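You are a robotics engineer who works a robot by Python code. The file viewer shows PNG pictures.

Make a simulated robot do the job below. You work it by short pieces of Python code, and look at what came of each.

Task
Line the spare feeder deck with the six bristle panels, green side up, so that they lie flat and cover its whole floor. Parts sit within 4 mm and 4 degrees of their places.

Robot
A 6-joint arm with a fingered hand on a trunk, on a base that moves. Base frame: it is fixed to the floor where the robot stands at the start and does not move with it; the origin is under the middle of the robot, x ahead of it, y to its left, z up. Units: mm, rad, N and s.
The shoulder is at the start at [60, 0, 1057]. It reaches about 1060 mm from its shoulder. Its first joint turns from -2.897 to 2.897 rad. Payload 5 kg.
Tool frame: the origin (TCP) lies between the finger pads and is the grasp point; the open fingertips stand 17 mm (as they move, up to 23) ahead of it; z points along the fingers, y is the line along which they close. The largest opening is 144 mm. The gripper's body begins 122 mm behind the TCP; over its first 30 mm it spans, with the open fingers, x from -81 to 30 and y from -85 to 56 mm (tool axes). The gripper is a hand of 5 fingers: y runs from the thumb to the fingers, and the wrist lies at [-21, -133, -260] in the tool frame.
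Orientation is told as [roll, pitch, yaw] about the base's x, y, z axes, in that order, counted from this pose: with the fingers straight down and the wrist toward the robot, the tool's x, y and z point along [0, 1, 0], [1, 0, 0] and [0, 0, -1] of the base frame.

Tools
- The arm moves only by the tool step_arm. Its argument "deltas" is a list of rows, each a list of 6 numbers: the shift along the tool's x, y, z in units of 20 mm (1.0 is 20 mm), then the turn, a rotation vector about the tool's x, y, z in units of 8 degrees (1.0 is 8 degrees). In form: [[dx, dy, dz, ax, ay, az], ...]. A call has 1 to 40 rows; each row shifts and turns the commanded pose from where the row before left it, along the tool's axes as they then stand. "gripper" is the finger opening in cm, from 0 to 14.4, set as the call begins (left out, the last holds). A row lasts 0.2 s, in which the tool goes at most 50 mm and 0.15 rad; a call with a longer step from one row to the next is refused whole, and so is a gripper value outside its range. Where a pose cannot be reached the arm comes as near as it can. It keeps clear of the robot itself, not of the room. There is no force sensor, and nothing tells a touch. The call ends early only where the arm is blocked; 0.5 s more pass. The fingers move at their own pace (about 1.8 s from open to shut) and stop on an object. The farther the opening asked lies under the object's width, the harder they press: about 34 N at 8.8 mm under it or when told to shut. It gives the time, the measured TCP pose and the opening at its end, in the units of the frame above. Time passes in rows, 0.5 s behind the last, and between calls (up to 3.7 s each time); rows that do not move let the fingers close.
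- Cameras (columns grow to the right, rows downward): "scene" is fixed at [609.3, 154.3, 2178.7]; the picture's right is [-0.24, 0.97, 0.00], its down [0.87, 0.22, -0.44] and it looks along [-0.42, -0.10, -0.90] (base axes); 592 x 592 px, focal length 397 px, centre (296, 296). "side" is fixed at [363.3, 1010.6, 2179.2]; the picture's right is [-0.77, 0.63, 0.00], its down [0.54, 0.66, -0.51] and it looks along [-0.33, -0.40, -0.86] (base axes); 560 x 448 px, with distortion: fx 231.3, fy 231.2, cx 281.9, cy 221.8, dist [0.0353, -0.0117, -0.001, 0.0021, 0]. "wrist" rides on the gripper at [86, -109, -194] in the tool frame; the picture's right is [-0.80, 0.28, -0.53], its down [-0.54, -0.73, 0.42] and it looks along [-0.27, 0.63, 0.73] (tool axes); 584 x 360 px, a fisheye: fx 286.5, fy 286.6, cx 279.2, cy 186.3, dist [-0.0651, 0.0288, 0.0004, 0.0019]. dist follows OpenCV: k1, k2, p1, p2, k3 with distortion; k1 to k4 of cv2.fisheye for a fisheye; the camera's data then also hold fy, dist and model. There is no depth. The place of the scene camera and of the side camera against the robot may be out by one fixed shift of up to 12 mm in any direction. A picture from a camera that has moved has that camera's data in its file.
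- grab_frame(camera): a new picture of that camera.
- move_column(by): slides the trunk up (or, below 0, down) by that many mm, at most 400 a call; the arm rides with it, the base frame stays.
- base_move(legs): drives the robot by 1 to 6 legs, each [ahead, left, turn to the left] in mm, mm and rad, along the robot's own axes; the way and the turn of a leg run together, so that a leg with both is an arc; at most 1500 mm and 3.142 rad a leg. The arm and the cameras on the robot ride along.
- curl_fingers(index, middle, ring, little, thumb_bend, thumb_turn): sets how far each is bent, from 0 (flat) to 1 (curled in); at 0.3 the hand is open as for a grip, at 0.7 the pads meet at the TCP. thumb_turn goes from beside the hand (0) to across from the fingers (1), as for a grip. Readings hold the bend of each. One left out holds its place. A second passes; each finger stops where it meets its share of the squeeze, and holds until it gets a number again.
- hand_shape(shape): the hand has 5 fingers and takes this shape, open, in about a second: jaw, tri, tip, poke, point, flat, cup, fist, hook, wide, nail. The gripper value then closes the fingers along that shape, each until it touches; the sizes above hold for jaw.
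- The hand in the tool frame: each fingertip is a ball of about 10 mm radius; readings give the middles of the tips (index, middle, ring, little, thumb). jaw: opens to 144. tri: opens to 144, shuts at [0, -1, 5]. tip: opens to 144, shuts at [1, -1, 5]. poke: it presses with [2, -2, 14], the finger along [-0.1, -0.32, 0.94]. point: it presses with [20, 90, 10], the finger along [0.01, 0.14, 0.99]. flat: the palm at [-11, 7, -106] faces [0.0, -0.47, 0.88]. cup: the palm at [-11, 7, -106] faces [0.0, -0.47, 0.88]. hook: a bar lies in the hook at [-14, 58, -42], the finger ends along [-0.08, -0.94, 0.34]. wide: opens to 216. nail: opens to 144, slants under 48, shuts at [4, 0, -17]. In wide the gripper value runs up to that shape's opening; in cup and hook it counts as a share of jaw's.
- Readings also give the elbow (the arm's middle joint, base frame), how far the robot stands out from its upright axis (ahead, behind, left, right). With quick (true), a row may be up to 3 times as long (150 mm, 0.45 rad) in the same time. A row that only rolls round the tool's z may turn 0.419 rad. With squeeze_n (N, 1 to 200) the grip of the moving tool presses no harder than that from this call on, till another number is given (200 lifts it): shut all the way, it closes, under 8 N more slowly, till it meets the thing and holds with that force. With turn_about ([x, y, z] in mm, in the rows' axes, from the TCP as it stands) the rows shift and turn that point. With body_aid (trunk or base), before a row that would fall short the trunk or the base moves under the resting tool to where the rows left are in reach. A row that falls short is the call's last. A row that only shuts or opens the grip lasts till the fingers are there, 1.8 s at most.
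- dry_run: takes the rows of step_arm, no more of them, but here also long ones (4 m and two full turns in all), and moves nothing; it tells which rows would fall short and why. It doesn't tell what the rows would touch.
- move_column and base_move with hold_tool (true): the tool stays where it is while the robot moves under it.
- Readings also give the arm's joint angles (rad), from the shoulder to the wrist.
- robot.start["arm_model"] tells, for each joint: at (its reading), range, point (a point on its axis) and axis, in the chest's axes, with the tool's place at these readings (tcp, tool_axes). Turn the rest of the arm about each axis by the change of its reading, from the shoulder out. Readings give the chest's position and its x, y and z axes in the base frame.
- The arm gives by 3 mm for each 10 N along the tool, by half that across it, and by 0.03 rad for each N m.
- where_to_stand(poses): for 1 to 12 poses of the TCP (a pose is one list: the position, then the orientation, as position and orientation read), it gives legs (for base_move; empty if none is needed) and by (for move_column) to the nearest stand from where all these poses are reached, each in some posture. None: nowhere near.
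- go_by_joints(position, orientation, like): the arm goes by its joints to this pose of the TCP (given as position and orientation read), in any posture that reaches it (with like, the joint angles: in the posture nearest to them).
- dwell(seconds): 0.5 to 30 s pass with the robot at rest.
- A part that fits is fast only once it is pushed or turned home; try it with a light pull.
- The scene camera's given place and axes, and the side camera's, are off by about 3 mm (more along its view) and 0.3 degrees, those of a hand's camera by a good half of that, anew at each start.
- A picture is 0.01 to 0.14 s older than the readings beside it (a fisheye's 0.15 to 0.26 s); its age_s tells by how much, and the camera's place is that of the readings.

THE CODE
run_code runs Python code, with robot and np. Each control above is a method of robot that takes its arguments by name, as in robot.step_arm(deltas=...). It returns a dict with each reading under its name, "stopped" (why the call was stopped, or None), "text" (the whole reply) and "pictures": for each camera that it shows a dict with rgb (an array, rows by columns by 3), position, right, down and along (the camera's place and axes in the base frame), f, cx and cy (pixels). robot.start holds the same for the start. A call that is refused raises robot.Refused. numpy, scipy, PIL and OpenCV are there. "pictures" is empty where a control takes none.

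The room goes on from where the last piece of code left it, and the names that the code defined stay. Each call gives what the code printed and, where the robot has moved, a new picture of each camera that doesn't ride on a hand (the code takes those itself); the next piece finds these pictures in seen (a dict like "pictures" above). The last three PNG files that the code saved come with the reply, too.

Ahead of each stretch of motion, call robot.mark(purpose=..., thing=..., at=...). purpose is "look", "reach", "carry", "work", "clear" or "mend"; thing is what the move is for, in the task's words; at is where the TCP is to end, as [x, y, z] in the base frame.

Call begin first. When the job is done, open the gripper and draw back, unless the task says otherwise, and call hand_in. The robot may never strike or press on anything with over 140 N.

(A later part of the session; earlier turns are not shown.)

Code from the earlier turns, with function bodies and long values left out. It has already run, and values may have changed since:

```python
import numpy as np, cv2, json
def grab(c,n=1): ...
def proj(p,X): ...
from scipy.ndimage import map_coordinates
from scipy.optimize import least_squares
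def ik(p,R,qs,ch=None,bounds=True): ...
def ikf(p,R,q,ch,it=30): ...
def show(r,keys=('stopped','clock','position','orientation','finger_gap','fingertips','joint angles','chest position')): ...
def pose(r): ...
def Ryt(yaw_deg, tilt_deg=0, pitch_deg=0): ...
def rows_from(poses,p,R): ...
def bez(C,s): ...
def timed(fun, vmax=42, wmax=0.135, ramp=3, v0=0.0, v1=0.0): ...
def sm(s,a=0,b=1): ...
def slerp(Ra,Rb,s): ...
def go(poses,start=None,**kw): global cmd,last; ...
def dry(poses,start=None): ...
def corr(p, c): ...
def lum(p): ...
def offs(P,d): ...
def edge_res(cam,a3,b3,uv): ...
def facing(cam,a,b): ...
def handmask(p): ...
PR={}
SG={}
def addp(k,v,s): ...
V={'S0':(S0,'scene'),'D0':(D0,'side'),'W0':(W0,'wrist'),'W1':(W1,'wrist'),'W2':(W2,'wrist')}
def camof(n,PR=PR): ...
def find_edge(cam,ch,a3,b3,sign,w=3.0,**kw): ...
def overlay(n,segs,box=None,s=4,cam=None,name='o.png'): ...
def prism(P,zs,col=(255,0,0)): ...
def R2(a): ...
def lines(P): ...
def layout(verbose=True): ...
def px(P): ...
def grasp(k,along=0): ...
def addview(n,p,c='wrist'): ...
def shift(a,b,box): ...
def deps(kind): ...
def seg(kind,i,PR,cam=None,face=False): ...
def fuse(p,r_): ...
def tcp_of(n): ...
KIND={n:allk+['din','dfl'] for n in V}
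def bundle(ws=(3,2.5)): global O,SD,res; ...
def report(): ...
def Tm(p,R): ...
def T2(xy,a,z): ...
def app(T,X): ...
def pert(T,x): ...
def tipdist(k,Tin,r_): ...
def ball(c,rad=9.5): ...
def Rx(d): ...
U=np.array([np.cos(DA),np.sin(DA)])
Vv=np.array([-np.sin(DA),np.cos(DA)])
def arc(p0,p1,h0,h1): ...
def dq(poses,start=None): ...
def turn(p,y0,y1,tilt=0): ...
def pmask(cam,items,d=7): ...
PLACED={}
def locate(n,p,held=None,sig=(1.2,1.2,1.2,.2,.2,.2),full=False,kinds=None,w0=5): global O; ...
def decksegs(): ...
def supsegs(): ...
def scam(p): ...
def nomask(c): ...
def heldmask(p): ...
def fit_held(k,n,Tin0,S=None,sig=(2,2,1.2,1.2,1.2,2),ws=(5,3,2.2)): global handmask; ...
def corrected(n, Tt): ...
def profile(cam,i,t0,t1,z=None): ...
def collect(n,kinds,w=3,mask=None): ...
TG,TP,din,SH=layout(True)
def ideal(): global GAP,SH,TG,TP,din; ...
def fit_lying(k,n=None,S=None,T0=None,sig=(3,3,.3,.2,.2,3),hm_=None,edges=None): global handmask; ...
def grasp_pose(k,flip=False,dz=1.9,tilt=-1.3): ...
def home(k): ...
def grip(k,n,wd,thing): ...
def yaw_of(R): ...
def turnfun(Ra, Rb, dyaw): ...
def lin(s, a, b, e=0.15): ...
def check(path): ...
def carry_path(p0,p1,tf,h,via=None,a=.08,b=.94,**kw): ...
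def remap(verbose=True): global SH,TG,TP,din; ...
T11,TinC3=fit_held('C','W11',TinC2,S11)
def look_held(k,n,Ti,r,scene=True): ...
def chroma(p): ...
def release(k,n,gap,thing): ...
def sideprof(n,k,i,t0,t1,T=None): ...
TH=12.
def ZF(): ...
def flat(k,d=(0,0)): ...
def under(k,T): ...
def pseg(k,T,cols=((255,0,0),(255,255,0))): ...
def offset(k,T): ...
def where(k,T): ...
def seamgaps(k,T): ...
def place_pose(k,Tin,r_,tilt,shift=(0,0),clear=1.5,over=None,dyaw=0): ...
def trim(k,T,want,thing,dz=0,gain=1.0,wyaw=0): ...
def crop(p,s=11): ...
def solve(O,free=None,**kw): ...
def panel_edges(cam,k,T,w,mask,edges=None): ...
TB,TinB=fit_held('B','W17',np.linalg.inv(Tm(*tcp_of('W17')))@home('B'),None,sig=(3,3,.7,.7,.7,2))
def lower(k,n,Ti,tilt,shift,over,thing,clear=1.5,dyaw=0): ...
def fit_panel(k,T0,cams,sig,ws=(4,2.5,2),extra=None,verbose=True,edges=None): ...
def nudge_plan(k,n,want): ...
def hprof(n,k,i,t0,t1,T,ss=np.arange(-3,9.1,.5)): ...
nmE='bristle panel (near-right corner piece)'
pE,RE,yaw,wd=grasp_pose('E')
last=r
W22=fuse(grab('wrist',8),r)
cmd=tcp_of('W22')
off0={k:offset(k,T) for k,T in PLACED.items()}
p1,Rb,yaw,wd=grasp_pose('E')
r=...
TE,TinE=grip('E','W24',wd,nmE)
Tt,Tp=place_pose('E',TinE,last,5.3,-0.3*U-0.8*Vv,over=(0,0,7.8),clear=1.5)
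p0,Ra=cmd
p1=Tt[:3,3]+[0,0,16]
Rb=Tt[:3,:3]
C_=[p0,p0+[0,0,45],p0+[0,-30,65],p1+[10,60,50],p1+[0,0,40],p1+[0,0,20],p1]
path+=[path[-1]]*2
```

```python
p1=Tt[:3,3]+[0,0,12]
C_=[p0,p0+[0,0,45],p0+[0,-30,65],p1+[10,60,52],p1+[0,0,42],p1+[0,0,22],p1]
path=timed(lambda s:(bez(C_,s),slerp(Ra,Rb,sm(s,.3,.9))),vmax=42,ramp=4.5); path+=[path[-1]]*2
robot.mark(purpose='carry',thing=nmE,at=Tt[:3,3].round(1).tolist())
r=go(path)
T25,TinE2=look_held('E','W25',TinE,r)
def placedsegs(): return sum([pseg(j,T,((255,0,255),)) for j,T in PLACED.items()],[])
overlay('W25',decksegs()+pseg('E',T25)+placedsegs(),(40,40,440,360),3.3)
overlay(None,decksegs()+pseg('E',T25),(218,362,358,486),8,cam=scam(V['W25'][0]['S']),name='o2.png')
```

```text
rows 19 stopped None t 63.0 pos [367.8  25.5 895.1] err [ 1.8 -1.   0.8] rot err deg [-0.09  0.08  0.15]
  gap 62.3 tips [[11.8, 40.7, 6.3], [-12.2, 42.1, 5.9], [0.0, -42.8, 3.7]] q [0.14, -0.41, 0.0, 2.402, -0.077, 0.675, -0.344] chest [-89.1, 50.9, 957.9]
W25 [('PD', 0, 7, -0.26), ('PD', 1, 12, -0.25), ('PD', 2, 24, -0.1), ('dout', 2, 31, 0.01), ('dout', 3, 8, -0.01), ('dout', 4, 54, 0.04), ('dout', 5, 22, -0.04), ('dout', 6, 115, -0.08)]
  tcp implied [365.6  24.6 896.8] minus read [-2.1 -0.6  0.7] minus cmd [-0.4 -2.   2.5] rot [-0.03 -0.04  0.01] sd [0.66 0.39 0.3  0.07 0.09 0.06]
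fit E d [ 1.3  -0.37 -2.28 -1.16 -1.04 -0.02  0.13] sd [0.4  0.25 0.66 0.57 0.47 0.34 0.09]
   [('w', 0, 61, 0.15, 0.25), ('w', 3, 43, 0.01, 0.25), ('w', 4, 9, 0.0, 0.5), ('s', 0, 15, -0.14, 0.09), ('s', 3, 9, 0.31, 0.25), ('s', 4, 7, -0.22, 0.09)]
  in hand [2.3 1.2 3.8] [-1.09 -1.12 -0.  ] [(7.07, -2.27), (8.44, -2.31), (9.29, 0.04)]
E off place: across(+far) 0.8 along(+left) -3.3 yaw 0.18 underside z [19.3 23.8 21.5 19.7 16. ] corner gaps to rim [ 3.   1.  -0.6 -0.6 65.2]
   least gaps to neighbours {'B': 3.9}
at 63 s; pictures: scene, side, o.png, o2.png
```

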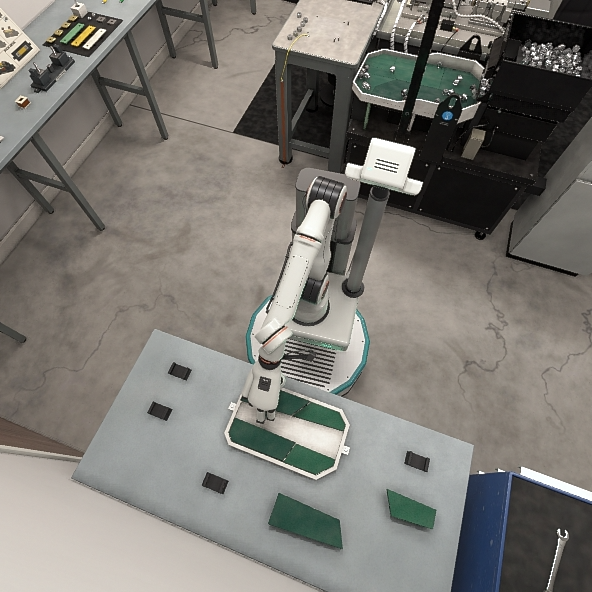

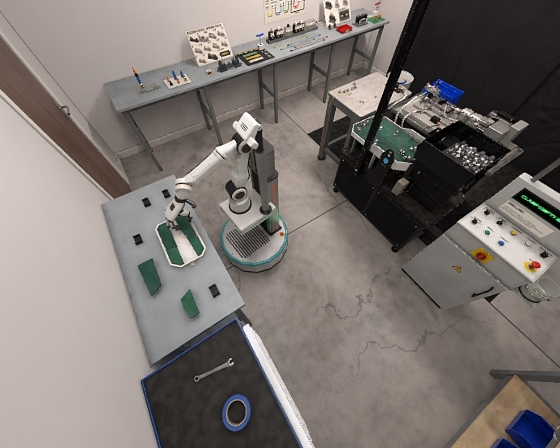

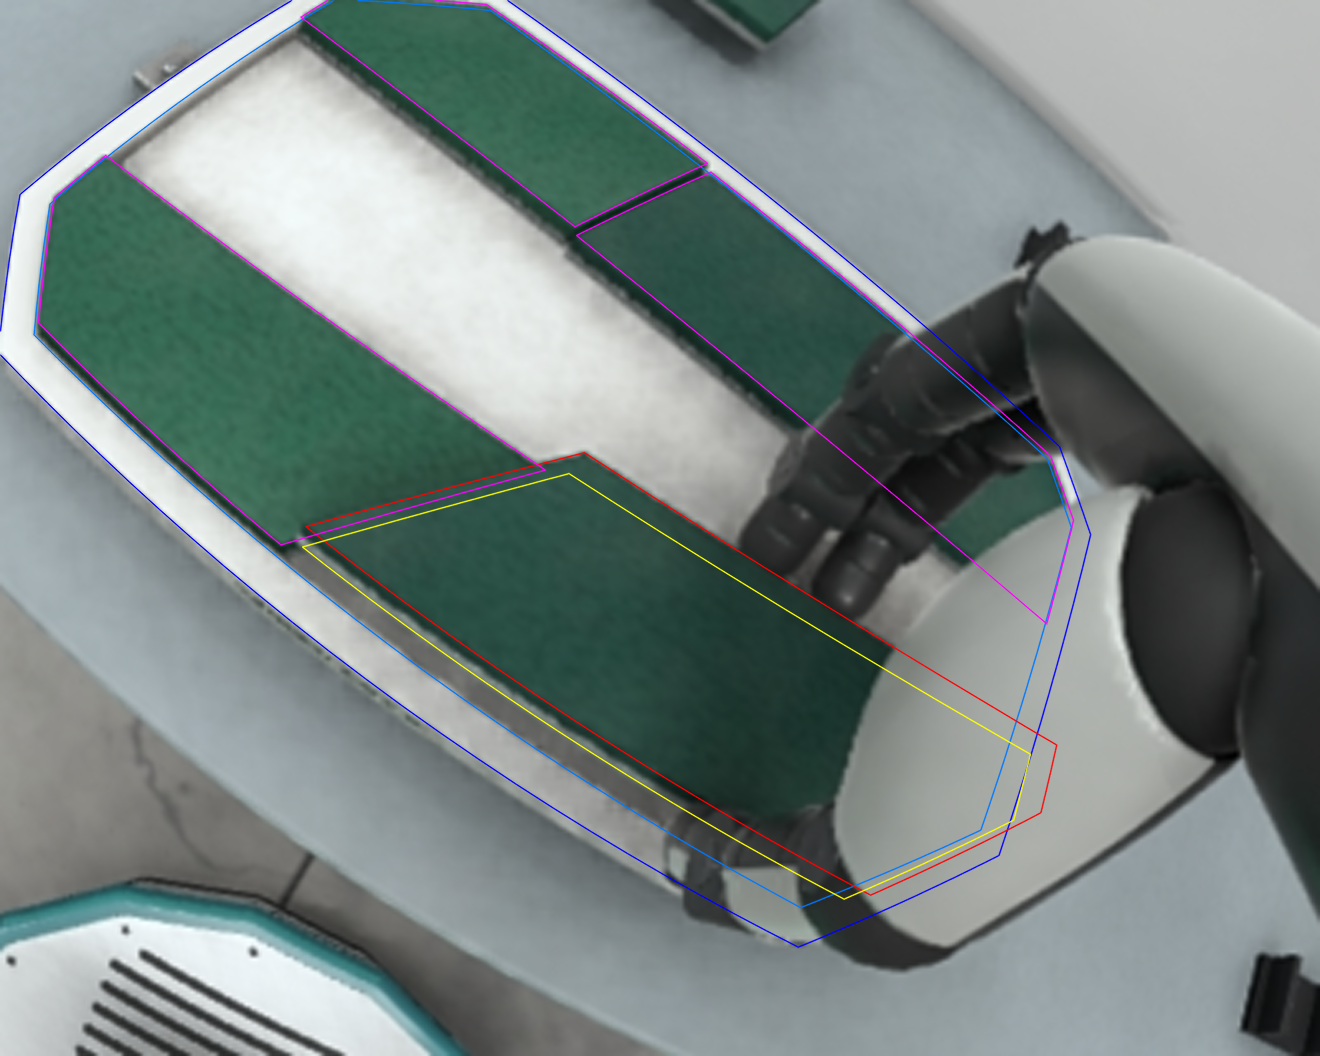

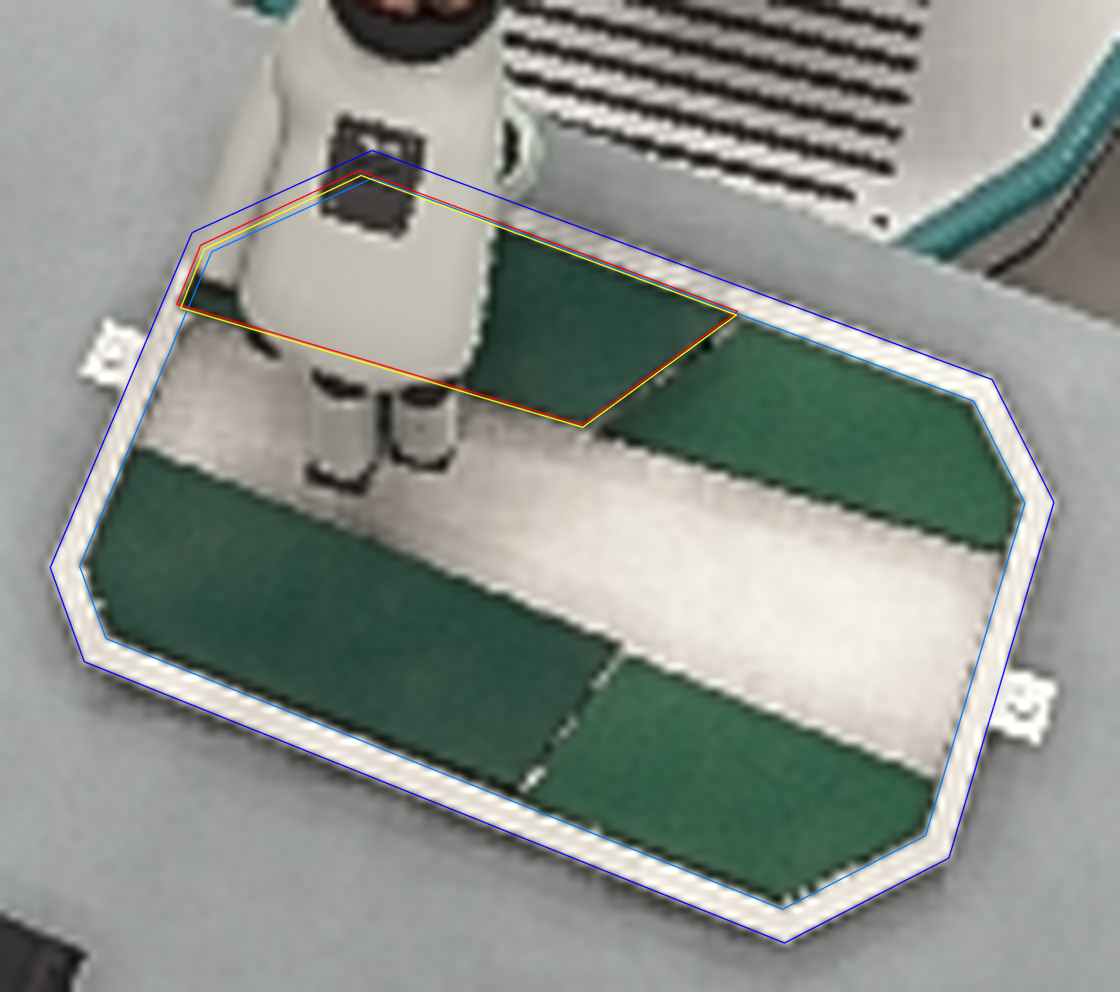

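```python
from scipy.ndimage import gaussian_filter
def slip(k,n1,Ti1,n2):
    # follow the panel's texture from view n1 to n2; gives the new in-hand pose
    out=[]; P=offs(SH[k],-5); n,c=lines(P)
    gx,gy=np.meshgrid(np.arange(-120,120,.7),np.arange(-120,120,.7)); X=np.c_[gx.ravel(),gy.ravel()]; X=X[(X@n.T-c).max(1)<0]; X=np.c_[X,np.zeros(len(X))]
    c1=camof(n1); T1=Tm(*tcp_of(n1))@Ti1; uv=proj(c1,app(T1,X)); m=cv2.dilate(heldmask(c1),np.ones((5,5),np.uint8))
    ok=(uv[:,0]>5)&(uv[:,0]<575)&(uv[:,1]>5)&(uv[:,1]<352); X,uv=X[ok],uv[ok]; ok=m[uv[:,1].astype(int),uv[:,0].astype(int)]==0; X,uv=X[ok],uv[ok]
    def hp(p): g=np.log(p['img'][...,1]+5); return gaussian_filter(g,.8)-gaussian_filter(g,2.2)
    H1=hp(c1); c2=camof(n2); H2=hp(c2); v1=map_coordinates(H1,uv[:,::-1].T,order=1); Tt2=Tm(*tcp_of(n2))
    def f(x):
        u=proj(c2,app(Tt2@pert(Ti1,x),X)); return np.r_[(map_coordinates(H2,u[:,::-1].T,order=1)-v1)/v1.std()/3,x/np.array([2,2,2,2,2,2])]
    r=least_squares(f,np.zeros(6),diff_step=None,x_scale=1,jac='3-point')
    u=proj(c2,app(Tt2@pert(Ti1,r.x),X)); print('slip',r.x.round(2),'corr',np.corrcoef(map_coordinates(H2,u[:,::-1].T,order=1),v1)[0,1].round(2),'px',np.abs(u-uv).mean(0).round(2))
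    return pert(Ti1,r.x)
Ti=slip('E','W24',TinE,'W25'); where('E',Tm(*tcp_of('W25'))@Ti)
T,Ti_=fit_held('E','W25',Ti,None,sig=(1,1,.4,.4,.4,1)); where('E',T); seamgaps('E',T)
for k in 'ABC': fit_lying(k,'W25',None,hm_=lambda p:handmask0(p)|pmask(p,[('E',T)],5)) if (handmask0:=handmask) else 0
slip('B','W17',TinB,'W19'); slip('C','W10',TinC3,'W12'); slip('C','W12',TinC3,'W13');
```

```text
slip [ 0.08 -0.08  0.09 -0.8  -0.08  0.07] corr 0.96 px [0.16 0.24]
E off place: across(+far) -0.4 along(+left) -3.1 yaw 0.26 underside z [22.9 26.6 23.3 21.1 18.3] corner gaps to rim [ 1.7  0.4 -0.4 -0.3 63.8]
fit E d [-0.16 -0.19 -0.02 -0.07  0.06 -0.05  0.  ] sd [0.28 0.19 0.37 0.37 0.29 0.26 0.12]
   [('w', 0, 62, 0.03, 0.27), ('w', 3, 43, -0.03, 0.25), ('w', 4, 9, -0.02, 0.45)]
  in hand [ 2.4 -0.2  1.4] [ 0.05 -0.07  0.05] [(8.49, -3.97), (9.84, -3.87), (7.92, -3.09)]
E off place: across(+far) -0.5 along(+left) -3.3 yaw 0.21 underside z [22.8 26.7 23.4 21.2 18.2] corner gaps to rim [ 1.6  0.1 -0.6 -0.6 63.7]
   least gaps to neighbours {'B': 4.7}
fit A d [-0.17 -0.4  -0.06 -0.   -0.07 -0.27  0.  ] sd [0.31 0.17 0.25 0.17 0.16 0.29 0.12]
   [('w', 0, 13, -0.05, 0.07), ('w', 1, 50, 0.09, 0.12), ('w', 2, 20, -0.02, 0.05), ('w', 3, 39, -0.03, 0.07), ('w', 4, 21, 0.09, 0.08)]
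A off place: across(+far) -0.1 along(+left) 1.0 yaw 0.93 underside z [-0.1 -0.1 -0.1 -0.  -0. ] corner gaps to rim [ 1.7  2.  64.8  1.6  2. ]
fit B d [ 0.24  0.06 -0.03 -0.02 -0.01  0.02  0.  ] sd [0.18 0.3  0.29 0.19 0.19 0.16 0.12]
   [('w', 0, 78, -0.03, 0.07), ('w', 1, 8, 0.01, 0.05), ('w', 2, 17, -0.0, 0.05), ('w', 3, 47, -0.07, 0.09)]
B off place: across(+far) -0.8 along(+left) 0.3 yaw -0.08 underside z [-0.1 -0.  -0.  -0.  -0. ] corner gaps to rim [63.7  2.4  1.9  1.9  1.8]
fit C d [ 0.36 -0.21  0.01 -0.    0.03  0.25  0.  ] sd [0.58 2.91 0.29 0.2  0.17 0.39 0.12]
   [('w', 1, 34, 0.01, 0.13), ('w', 3, 40, 0.04, 0.13)]
C off place: across(+far) -0.8 along(+left) 0.5 yaw 0.75 underside z [ 0.  0.  0.  0. -0.] corner gaps to rim [ 2.7  2.3  4.5 67.8  2.7]
slip [ 0.08  0.02 -0.33 -1.56  0.2   0.05] corr 0.93 px [0.31 0.22]
slip [-0.11  0.16 -0.26 -0.01  0.15 -0.42] corr 0.93 px [0.22 0.22]
slip [ 0.18 -0.77 -0.14  0.18 -0.04  0.87] corr 0.96 px [0.59 0.8 ]
at 63 s; pictures: none, as the robot has not moved
```

```python
TinE2=Ti_.copy(); TinE2[:3,3]+=[0,0.3,0.4]
for k,(a,b,c) in {'A':(-0.1,1.2,1.05),'B':(-0.7,0.35,-0.1),'C':(-0.6,0.4,0.6)}.items(): PLACED[k]=T2(TG[k][0]+a*U+b*Vv,TG[k][1]+np.radians(c),ZF()+TH)
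def look_held(k,n,Ti,r,ref):
    Wn=fuse(grab('wrist',8),r); Sn=grab('scene',6); Wn['S']=Sn
    locate(n,Wn,(k,Ti),sig=(1,1,1,.15,.15,.15)); Ti2=slip(k,ref,Ti,n); T=Tm(*tcp_of(n))@Ti2; where(k,T); seamgaps(k,T)
    Ts,_=fit_held(k,n,Ti2,Sn,sig=(1,1,.6,.6,.6,1)); where(k,Ts); return T,Ti2
r=lower('E','W25',TinE2,5.6,-0.2*U-0.4*Vv,(0,0,7.8),nmE,clear=1.8)
T26,TinE3=look_held('E','W26',TinE2,r,'W25')
overlay('W26',decksegs()+pseg('E',T26)+placedsegs(),(90,130,340,345),5)
```

```text
tip clearances [2.1 2.  1.8] underside above floor [10.1 11.2  6.7  4.3  4.3] tcp [366.1  27.2 882.3] [ 0.8  4.5 -2.5]
E off place: across(+far) -0.2 along(+left) -0.4 yaw 0.01 underside z [10.1 11.2  6.7  4.3  4.3] corner gaps to rim [ 2.5  2.3  2.1  2.2 64.4]
   least gaps to neighbours {'B': 1.9}
move [  0.4   2.6 -14.5] [ 1.04  0.26 -0.29]
rows 6 stopped None t 64.3 pos [365.7  27.6 881. ] err [-0.8 -1.5  1.2] rot err deg [-0.26  0.12 -0.02]
  gap 62.3 tips [[11.8, 40.7, 6.3], [-12.2, 42.1, 5.9], [0.0, -42.8, 3.7]] q [0.143, -0.393, 0.0, 2.426, -0.044, 0.635, -0.342] chest [-89.2, 50.9, 957.9]
W26 [('PD', 1, 11, -0.25), ('PD', 2, 19, 0.01), ('dout', 2, 18, 0.01), ('dout', 3, 10, -0.02), ('dout', 4, 56, 0.04), ('dout', 5, 23, -0.04), ('dout', 6, 112, 0.01)]
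  tcp implied [365.   27.6 881.8] minus read [-0.7 -0.2  0.3] minus cmd [-1.5 -1.5  2. ] rot [ 0.    0.07 -0.01] sd [0.65 0.37 0.29 0.07 0.09 0.06]
slip [-0.   -0.   -0.02  0.04  0.08  0.09] corr 0.97 px [0.04 0.06]
E off place: across(+far) -1.3 along(+left) -0.1 yaw -0.15 underside z [ 9.5 10.7  6.2  3.7  3.6] corner gaps to rim [ 1.7  1.3  1.4  2.4 63.5]
   least gaps to neighbours {'B': 2.0}
fit E d [ 0.51  0.87 -0.63 -0.25 -0.27 -0.01  0.1 ] sd [0.29 0.29 0.44 0.42 0.35 0.27 0.09]
   [('w', 0, 65, 0.12, 0.23), ('w', 3, 44, -0.0, 0.24), ('w', 4, 3, 0.07, 0.89), ('s', 0, 15, -0.11, 0.07), ('s', 3, 8, 0.24, 0.27)]
  in hand [3.3 0.6 2.5] [-0.28 -0.24  0.01] [(7.71, -3.04), (9.03, -3.03), (8.65, -1.9)]
E off place: across(+far) -0.9 along(+left) 0.8 yaw -0.16 underside z [ 8.2 10.1  5.9  3.6  2.8] corner gaps to rim [ 2.1  1.7  2.3  3.2 63.9]
at 64 s; pictures: scene, side, o.png
```

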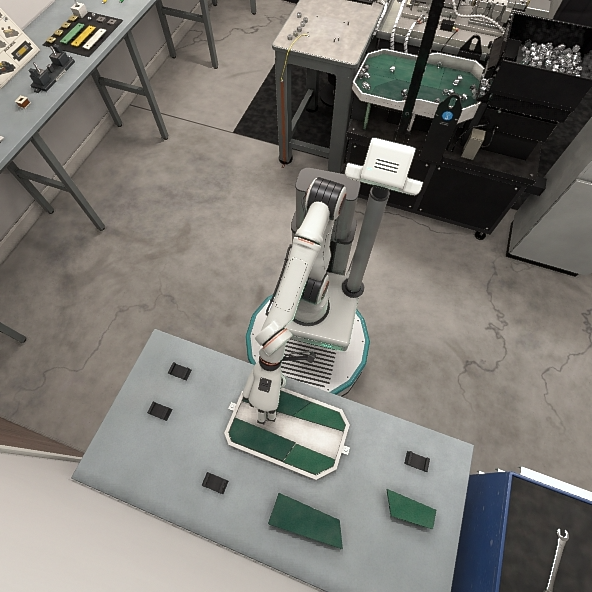

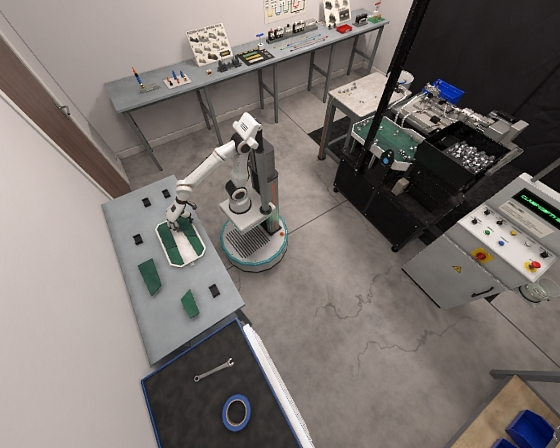

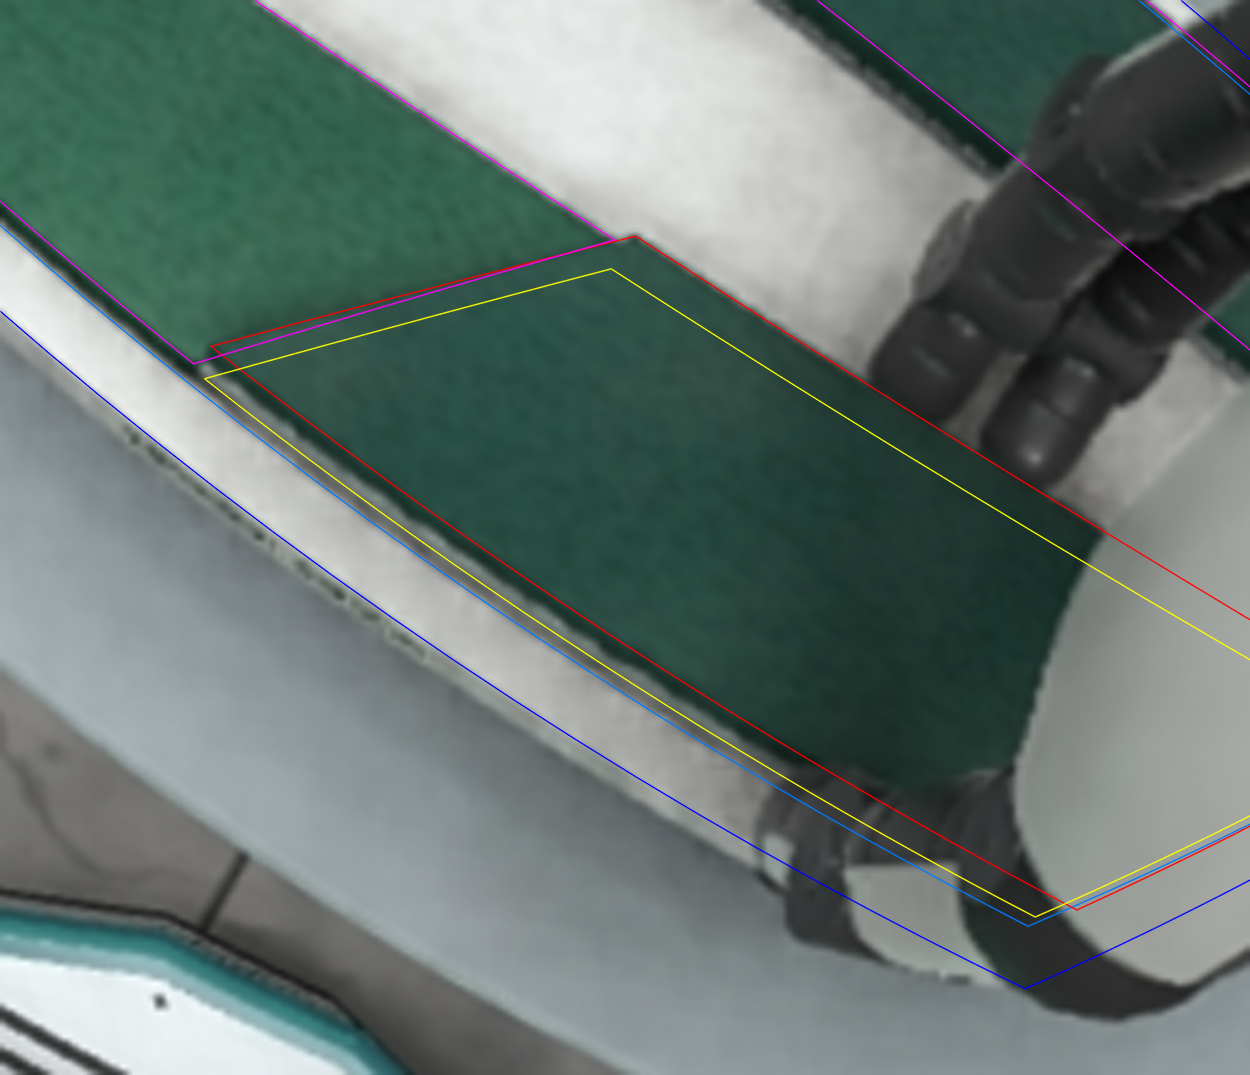

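```python
release('E','W27',7.4,nmE)
fit_lying('E','W27',None,edges=(0,3));
overlay(None,decksegs()+placedsegs(),(218,362,358,486),8,cam=scam(V['W27'][0]['S']),name='o2.png')
```

```text
rows 3 stopped None t 65.9 pos [365.7  27.6 881.4] err [-0.8 -1.5  1.6] rot err deg [-0.26  0.12 -0.02]
  gap 73.7 tips [[11.9, 46.5, 6.0], [-11.4, 47.1, 6.8], [-0.2, -49.0, 3.5]] q [0.141, -0.393, 0.0, 2.426, -0.044, 0.637, -0.34] chest [-89.2, 50.9, 957.9]
W27 [('PD', 1, 11, -0.12), ('PD', 2, 19, -0.01), ('dout', 2, 25, 0.01), ('dout', 3, 9, -0.0), ('dout', 4, 56, 0.03), ('dout', 5, 23, -0.02), ('dout', 6, 121, 0.02)]
  tcp implied [365.1  27.7 881.8] minus read [-0.6 -0.  -0.1] minus cmd [-1.3 -1.4  2. ] rot [0.   0.07 0.01] sd [0.65 0.36 0.27 0.07 0.09 0.06]
fit E d [-0.59 -0.65 -0.08 -0.68 -0.45 -0.21  0.03] sd [0.35 0.22 0.8  0.7  0.59 0.3  0.1 ]
   [('w', 0, 65, 0.07, 0.15), ('w', 3, 42, 0.03, 0.09), ('w', 4, 11, 0.01, 0.23), ('s', 0, 15, -0.04, 0.07), ('s', 3, 8, -0.05, 0.31)]
E off place: across(+far) -0.4 along(+left) -0.8 yaw -0.21 underside z [-1.6  0.2  1.2  1.4 -0.6] corner gaps to rim [ 2.6  1.7  1.4  1.6 64.6]
fit E d [-0.52 -0.77 -0.04 -0.07 -0.04  0.04  0.08] sd [0.19 0.16 0.26 0.19 0.18 0.16 0.08]
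   [('w', 0, 65, 0.14, 0.14), ('w', 3, 42, 0.04, 0.11), ('w', 4, 13, -0.02, 0.24), ('s', 0, 15, -0.09, 0.07), ('s', 3, 8, 0.07, 0.21)]
E off place: across(+far) -0.4 along(+left) -0.8 yaw 0.04 underside z [-0.2 -0.   0.1  0.1 -0.1] corner gaps to rim [ 2.1  1.7  1.8  1.8 64.3]
   least gaps to neighbours {'B': 2.3}
fit E d [ 0.05  0.68  0.03  0.   -0.02  0.07  0.  ] sd [0.25 2.29 0.29 0.2  0.19 0.19 0.12]
   [('w', 0, 66, 0.02, 0.15), ('w', 3, 43, 0.02, 0.1)]
E off place: across(+far) -0.4 along(+left) -0.2 yaw 0.11 underside z [-0.2 -0.   0.1  0.1 -0. ] corner gaps to rim [ 1.9  2.2  2.3  2.5 64.2]
at 66 s; pictures: scene, side, o.png, o2.png
```

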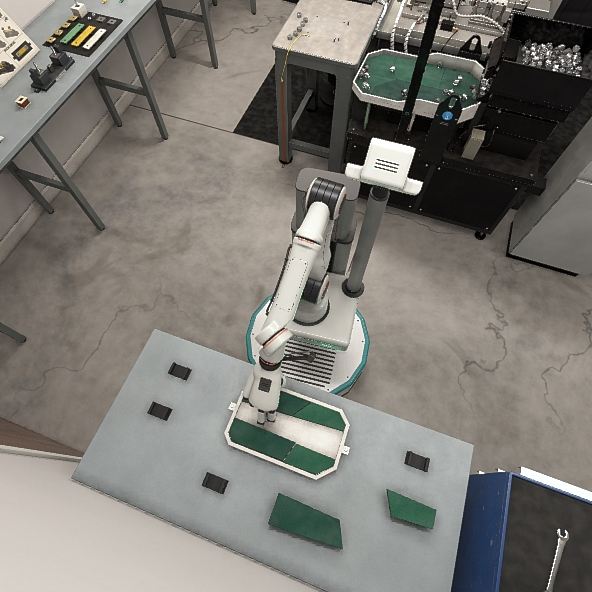

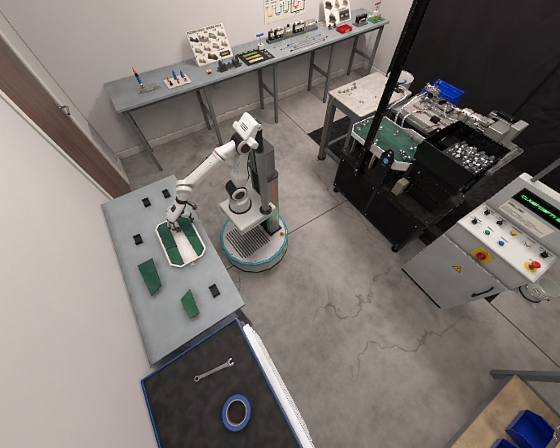

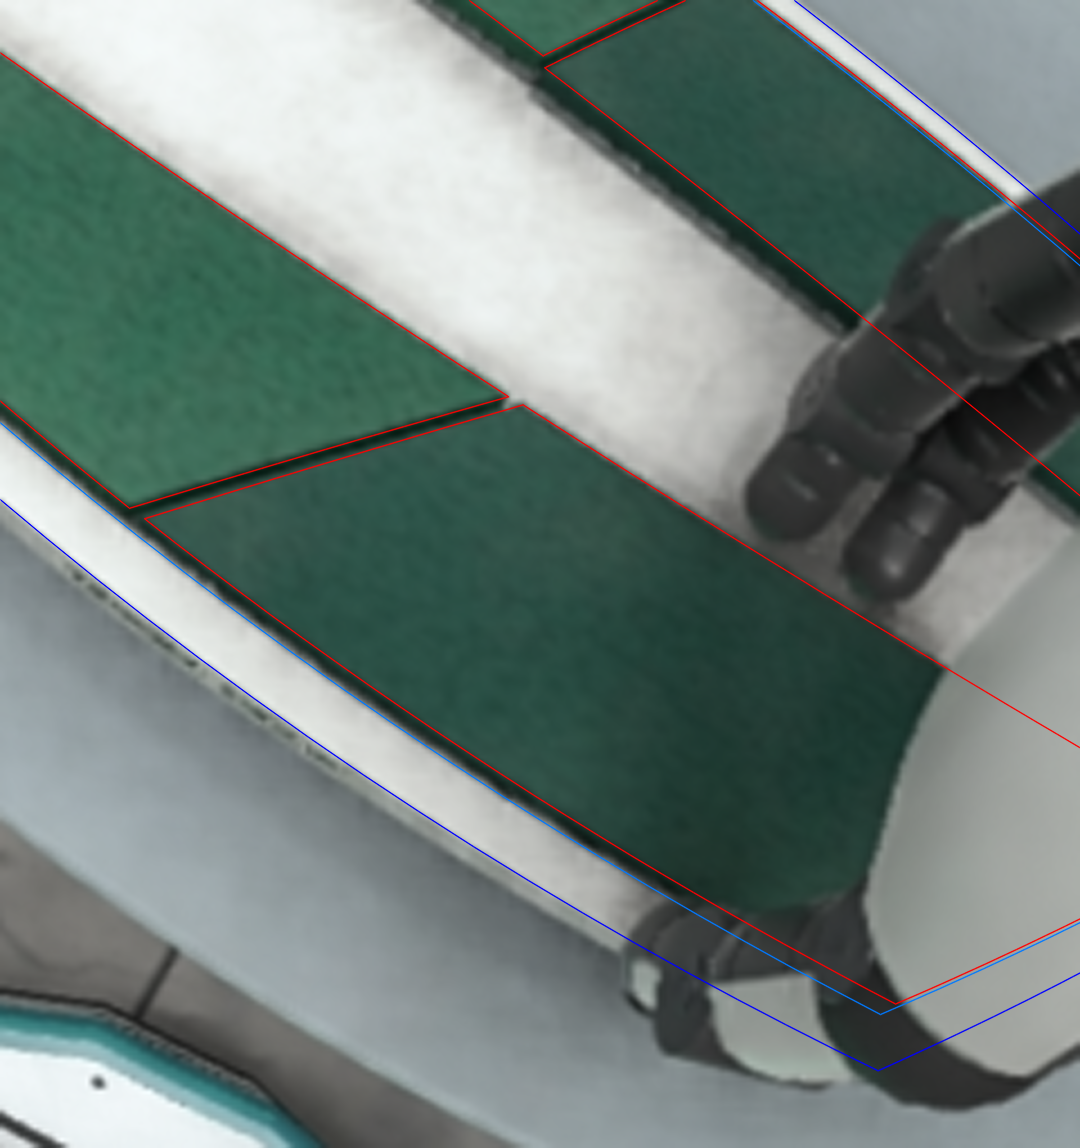

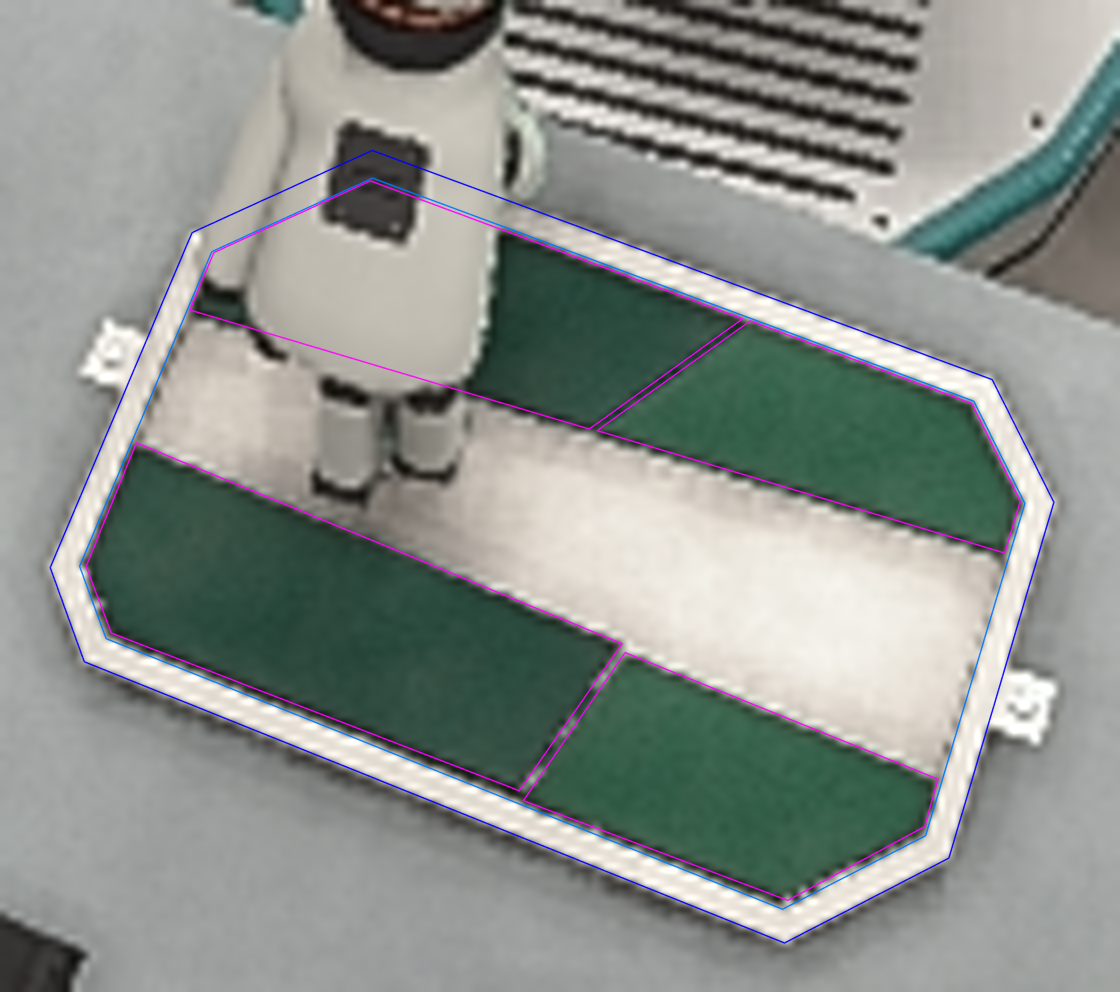

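```python
PLACED['E']=T2(TG['E'][0]-0.45*U-0.7*Vv,TG['E'][1]+np.radians(.05),ZF()+TH)
W27=V['W27'][0]; cam=camof('W27'); Tt27=Tm(*tcp_of('W27')); Ti27=np.linalg.inv(Tt27)
pts=[]
for t in (0,1):
    c=np.array(last['fingertips'][t])
    for phi,col in ((0,(255,0,0)),(20,(0,255,0)),(40,(0,255,255))):
        pts.append((app(Tt27,c),app(Tt27,c+22*np.array([0,np.sin(np.radians(phi)),-np.cos(np.radians(phi))])),col))
W27b=dict(cam); W27b['img']=cam['img']*2
overlay(None,pts,(250,140,340,235),11,cam=W27b)
hm0=handmask
for k in 'AC':
    PLACED[k]=fit_lying(k,'W27',W27['S'],hm_=hm0)
def edge_off(k,i,T):
    # how far edge i of the lying panel stands from its ideal line, at both ends (+ outward)
    n,c=lines(TP[k]); Q=app(T,np.c_[SH[k],np.zeros(len(SH[k]))])[:,:2]; return (Q[[i,(i+1)%len(Q)]]@n[i]-c[i]).round(1),Q[[i,(i+1)%len(Q)],1].round(0)
def slot():
    for k,i in (('A',1),('C',3),('B',0),('E',3)): print(' ',k,'into the slot by',*edge_off(k,i,PLACED[k]))
slot()
```

```text
fit A d [ 0.15 -0.08 -0.2   0.06 -0.13 -0.07  0.07] sd [0.22 0.15 0.18 0.15 0.16 0.25 0.06]
   [('w', 0, 13, -0.02, 0.09), ('w', 1, 52, 0.13, 0.12), ('w', 2, 21, 0.15, 0.27), ('w', 3, 40, 0.01, 0.07), ('w', 4, 22, 0.08, 0.06), ('s', 0, 4, 0.04, 0.01), ('s', 1, 19, 0.04, 0.05), ('s', 2, 9, -0.16, 0.07), ('s', 3, 16, 0.13, 0.06), ('s', 4, 8, 0.07, 0.12)]
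A off place: across(+far) 0.1 along(+left) 1.2 yaw 0.98 underside z [-0.1 -0.2 -0.3 -0.2 -0.1] corner gaps to rim [ 1.6  1.9 64.5  1.3  1.8]
fit C d [-0.    0.15 -0.17  0.05 -0.01  0.01  0.03] sd [0.27 0.44 0.23 0.18 0.16 0.22 0.08]
   [('w', 1, 35, -0.02, 0.09), ('w', 3, 39, 0.05, 0.16), ('s', 0, 8, -0.01, 0.04), ('s', 1, 25, 0.15, 0.05), ('s', 3, 31, -0.05, 0.12), ('s', 4, 6, 0.01, 0.06)]
C off place: across(+far) -0.6 along(+left) 0.2 yaw 0.61 underside z [-0.1 -0.1 -0.3 -0.3 -0.1] corner gaps to rim [ 2.6  2.3  4.1 67.3  2.5]
  A into the slot by [ 1.3 -0.9] [255. 128.]
  C into the slot by [ 1.7 -0.5] [126. -80.]
  B into the slot by [-0.8 -0.5] [ 97. 264.]
  E into the slot by [-0.4 -0.6] [-75.  94.]
at 66 s; pictures: o.png
```

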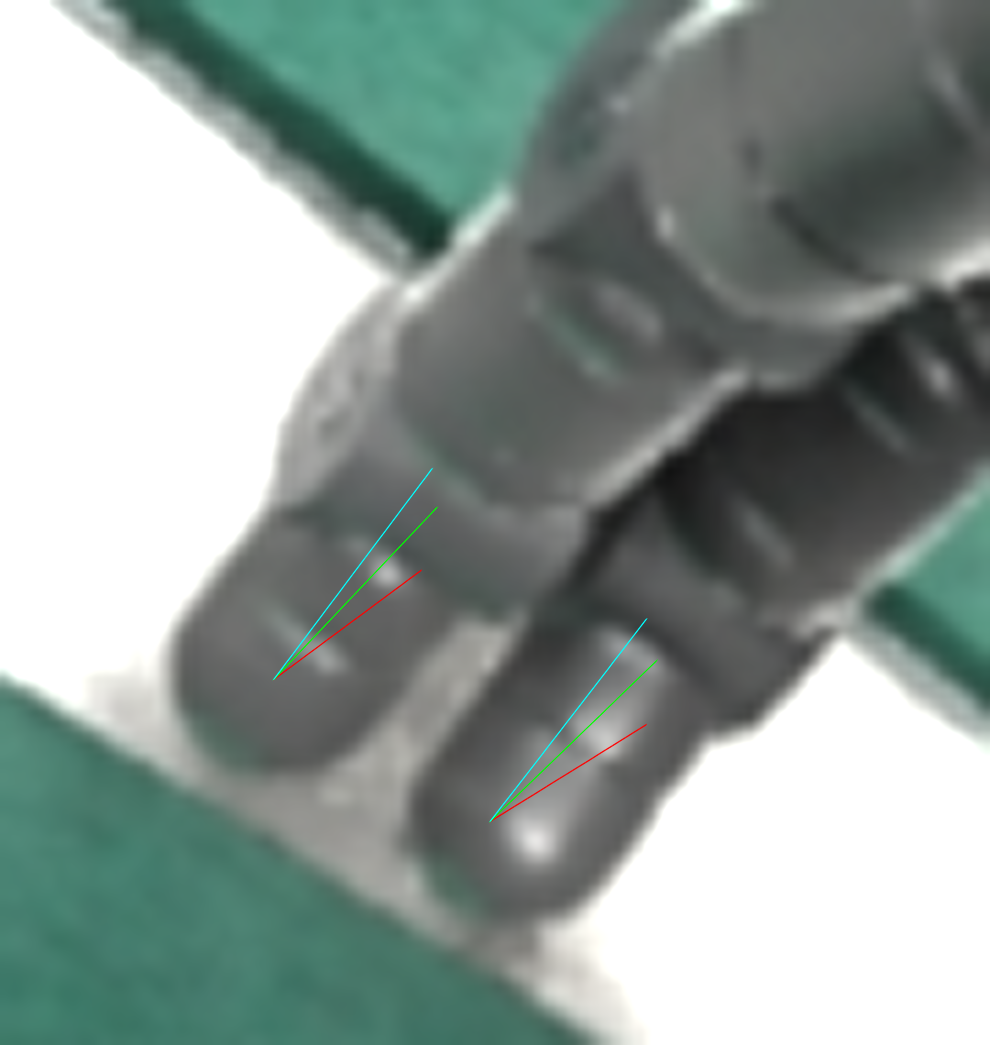

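```python
nS,cS=lines(TP['C']); nS,cS=-nS[3],-cS[3]   # ideal near edge of the far row; nS points to the far side
yawS=np.degrees(np.arctan2(nS[1],nS[0])); Rs=Ryt(yawS,4.5); fm=np.array([0.3,81.5,5.5])
errv=tcp_of('W27')[0]-cmd[0]; errv=np.array([errv[0]*.6,errv[1],errv[2]*.8]); print(yawS,errv)
def fpose(y,d,h=12.6):
    # finger middle at base y, d mm short of the ideal edge, h over the floor
    x=(cS-d-nS[1]*y)/nS[0]; return np.array([x,y,ZF()+h])-Rs@fm-errv,Rs
p0,Ra=cmd; a=fpose(55,16.5); push=9.7-0.8-2.0
path=[(p0+(a[0]-p0)*[s,s,u],slerp(Ra,Rs,s)) for s,u in ((.12,.5),(.38,1),(.68,1),(.92,1),(1,1))]
path+=[fpose(55,12),fpose(55,8.5),fpose(55,push),fpose(55,push),fpose(57,13),fpose(80,17),fpose(120,18),fpose(160,18),fpose(190,17),fpose(200,13),fpose(200,9),fpose(200,push),fpose(200,push),fpose(200,push)]
print(np.round([p for p,_ in path],1).tolist())
print('thumb',np.round([p+R@[0,-83,2.8] for p,R in path[4::4]],0).tolist())
t=dq(path); print(t)
if t.startswith('every'):
    robot.mark(purpose='work',thing='bristle panels of the far row (seat them against the rim)',at=path[-1][0].round(1).tolist())
    r=go(path,gripper=14.4)
    W28=fuse(grab('wrist',8),r); S28=grab('scene',6); W28['S']=S28
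    locate('W28',W28,sig=(1,1,1,.15,.15,.15))
    PLACED['A']=fit_lying('A','W28',S28,hm_=hm0); PLACED['C']=fit_lying('C',None,S28); fit_lying('B','W28',None,hm_=hm0); slot()
    overlay('W28',decksegs()+placedsegs(),(140,90,360,345),4.5)
    overlay(None,decksegs()+placedsegs(),(218,372,358,486),8,cam=scam(S28),name='o2.png')
```

```text
-8.155721934724856 [-0.80462206 -1.43344985  1.60152602]
[[367.0, 33.8, 881.9], [368.2, 43.8, 884.0], [369.6, 55.3, 884.0], [370.7, 64.5, 884.0], [371.1, 67.6, 884.0], [375.6, 67.6, 884.0], [379.2, 67.6, 884.0], [380.8, 67.6, 884.0], [380.8, 67.6, 884.0], [374.9, 69.6, 884.0], [374.2, 92.6, 884.0], [378.9, 132.6, 884.0], [384.6, 172.6, 884.0], [389.9, 202.6, 884.0], [395.4, 212.6, 884.0], [399.4, 212.6, 884.0], [401.6, 212.6, 884.0], [401.6, 212.6, 884.0], [401.6, 212.6, 884.0]]
thumb [[289.0, 79.0, 888.0], [299.0, 79.0, 888.0], [302.0, 184.0, 888.0], [319.0, 224.0, 888.0]]
every row is in reach
rows 19 stopped None t 70.2 pos [400.8 212.6 883.9] err [-0.8 -0.  -0.1] rot err deg [-0.36 -0.5  -0.13]
  gap 135.6 tips [[12.1, 76.6, 6.2], [-13.2, 77.7, 5.2], [-0.2, -82.5, 3.5]] q [-0.471, -0.188, 0.0, 2.251, -0.738, 0.773, 0.77] chest [-89.6, 51.3, 957.9]
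W28 [('PD', 1, 4, -0.03), ('PD', 2, 66, 0.02), ('PD', 3, 11, -0.32), ('PF', 0, 26, 0.09), ('PF', 1, 17, 0.17), ('PF', 2, 3, -0.01), ('dout', 2, 4, -0.03), ('dout', 3, 23, 0.03), ('dout', 4, 65, 0.15), ('dout', 5, 32, -0.14), ('dout', 6, 8, 0.4)]
  tcp implied [400.2 212.9 883.6] minus read [ 0.2 -0.3 -0.2] minus cmd [-1.3  0.3 -0.4] rot [0.02 0.01 0.02] sd [0.32 0.41 0.33 0.08 0.05 0.04]
fit A d [ 0.95 -0.81 -0.04 -0.03  0.02 -0.88 -0.  ] sd [0.25 0.19 0.23 0.18 0.17 0.27 0.07]
   [('w', 0, 14, 0.05, 0.08), ('w', 1, 16, -0.02, 0.14), ('w', 3, 7, 0.02, 0.06), ('w', 4, 19, -0.03, 0.11), ('s', 0, 4, 0.05, 0.03), ('s', 1, 16, -0.01, 0.26), ('s', 3, 16, -0.04, 0.03), ('s', 4, 8, 0.04, 0.04)]
A off place: across(+far) 1.1 along(+left) 0.5 yaw 0.10 underside z [-0.2 -0.2 -0.3 -0.2 -0.2] corner gaps to rim [ 1.6  2.2 64.3  1.3  1.5]
fit C d [-1.85  0.4  -0.    0.   -0.   -0.68  0.08] sd [0.35 0.45 0.3  0.2  0.2  0.3  0.08]
   [('s', 0, 8, -0.03, 0.03), ('s', 1, 25, -0.06, 0.05), ('s', 3, 31, -0.06, 0.07), ('s', 4, 6, 0.03, 0.04)]
C off place: across(+far) 1.3 along(+left) 0.1 yaw -0.07 underside z [-0.1 -0.1 -0.3 -0.3 -0.1] corner gaps to rim [ 1.8  1.4  1.2 64.1  2.7]
fit B d [-0.21 -0.54  0.01  0.02  0.03  0.05  0.  ] sd [0.21 0.17 0.29 0.2  0.19 0.25 0.12]
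   [('w', 0, 34, 0.02, 0.07), ('w', 1, 10, -0.14, 0.08), ('w', 2, 25, 0.06, 0.11), ('w', 3, 16, -0.03, 0.1)]
B off place: across(+far) -0.5 along(+left) 0.9 yaw -0.05 underside z [ 0. -0. -0. -0.  0.] corner gaps to rim [64.   1.7  1.6  1.6  2. ]
  A into the slot by [-1.  -1.2] [254. 128.]
  C into the slot by [-1.4 -1.2] [126. -80.]
  B into the slot by [-0.8 -0.5] [ 97. 264.]
  E into the slot by [-0.4 -0.6] [-75.  94.]
at 72 s; pictures: scene, side, o.png, o2.png
```

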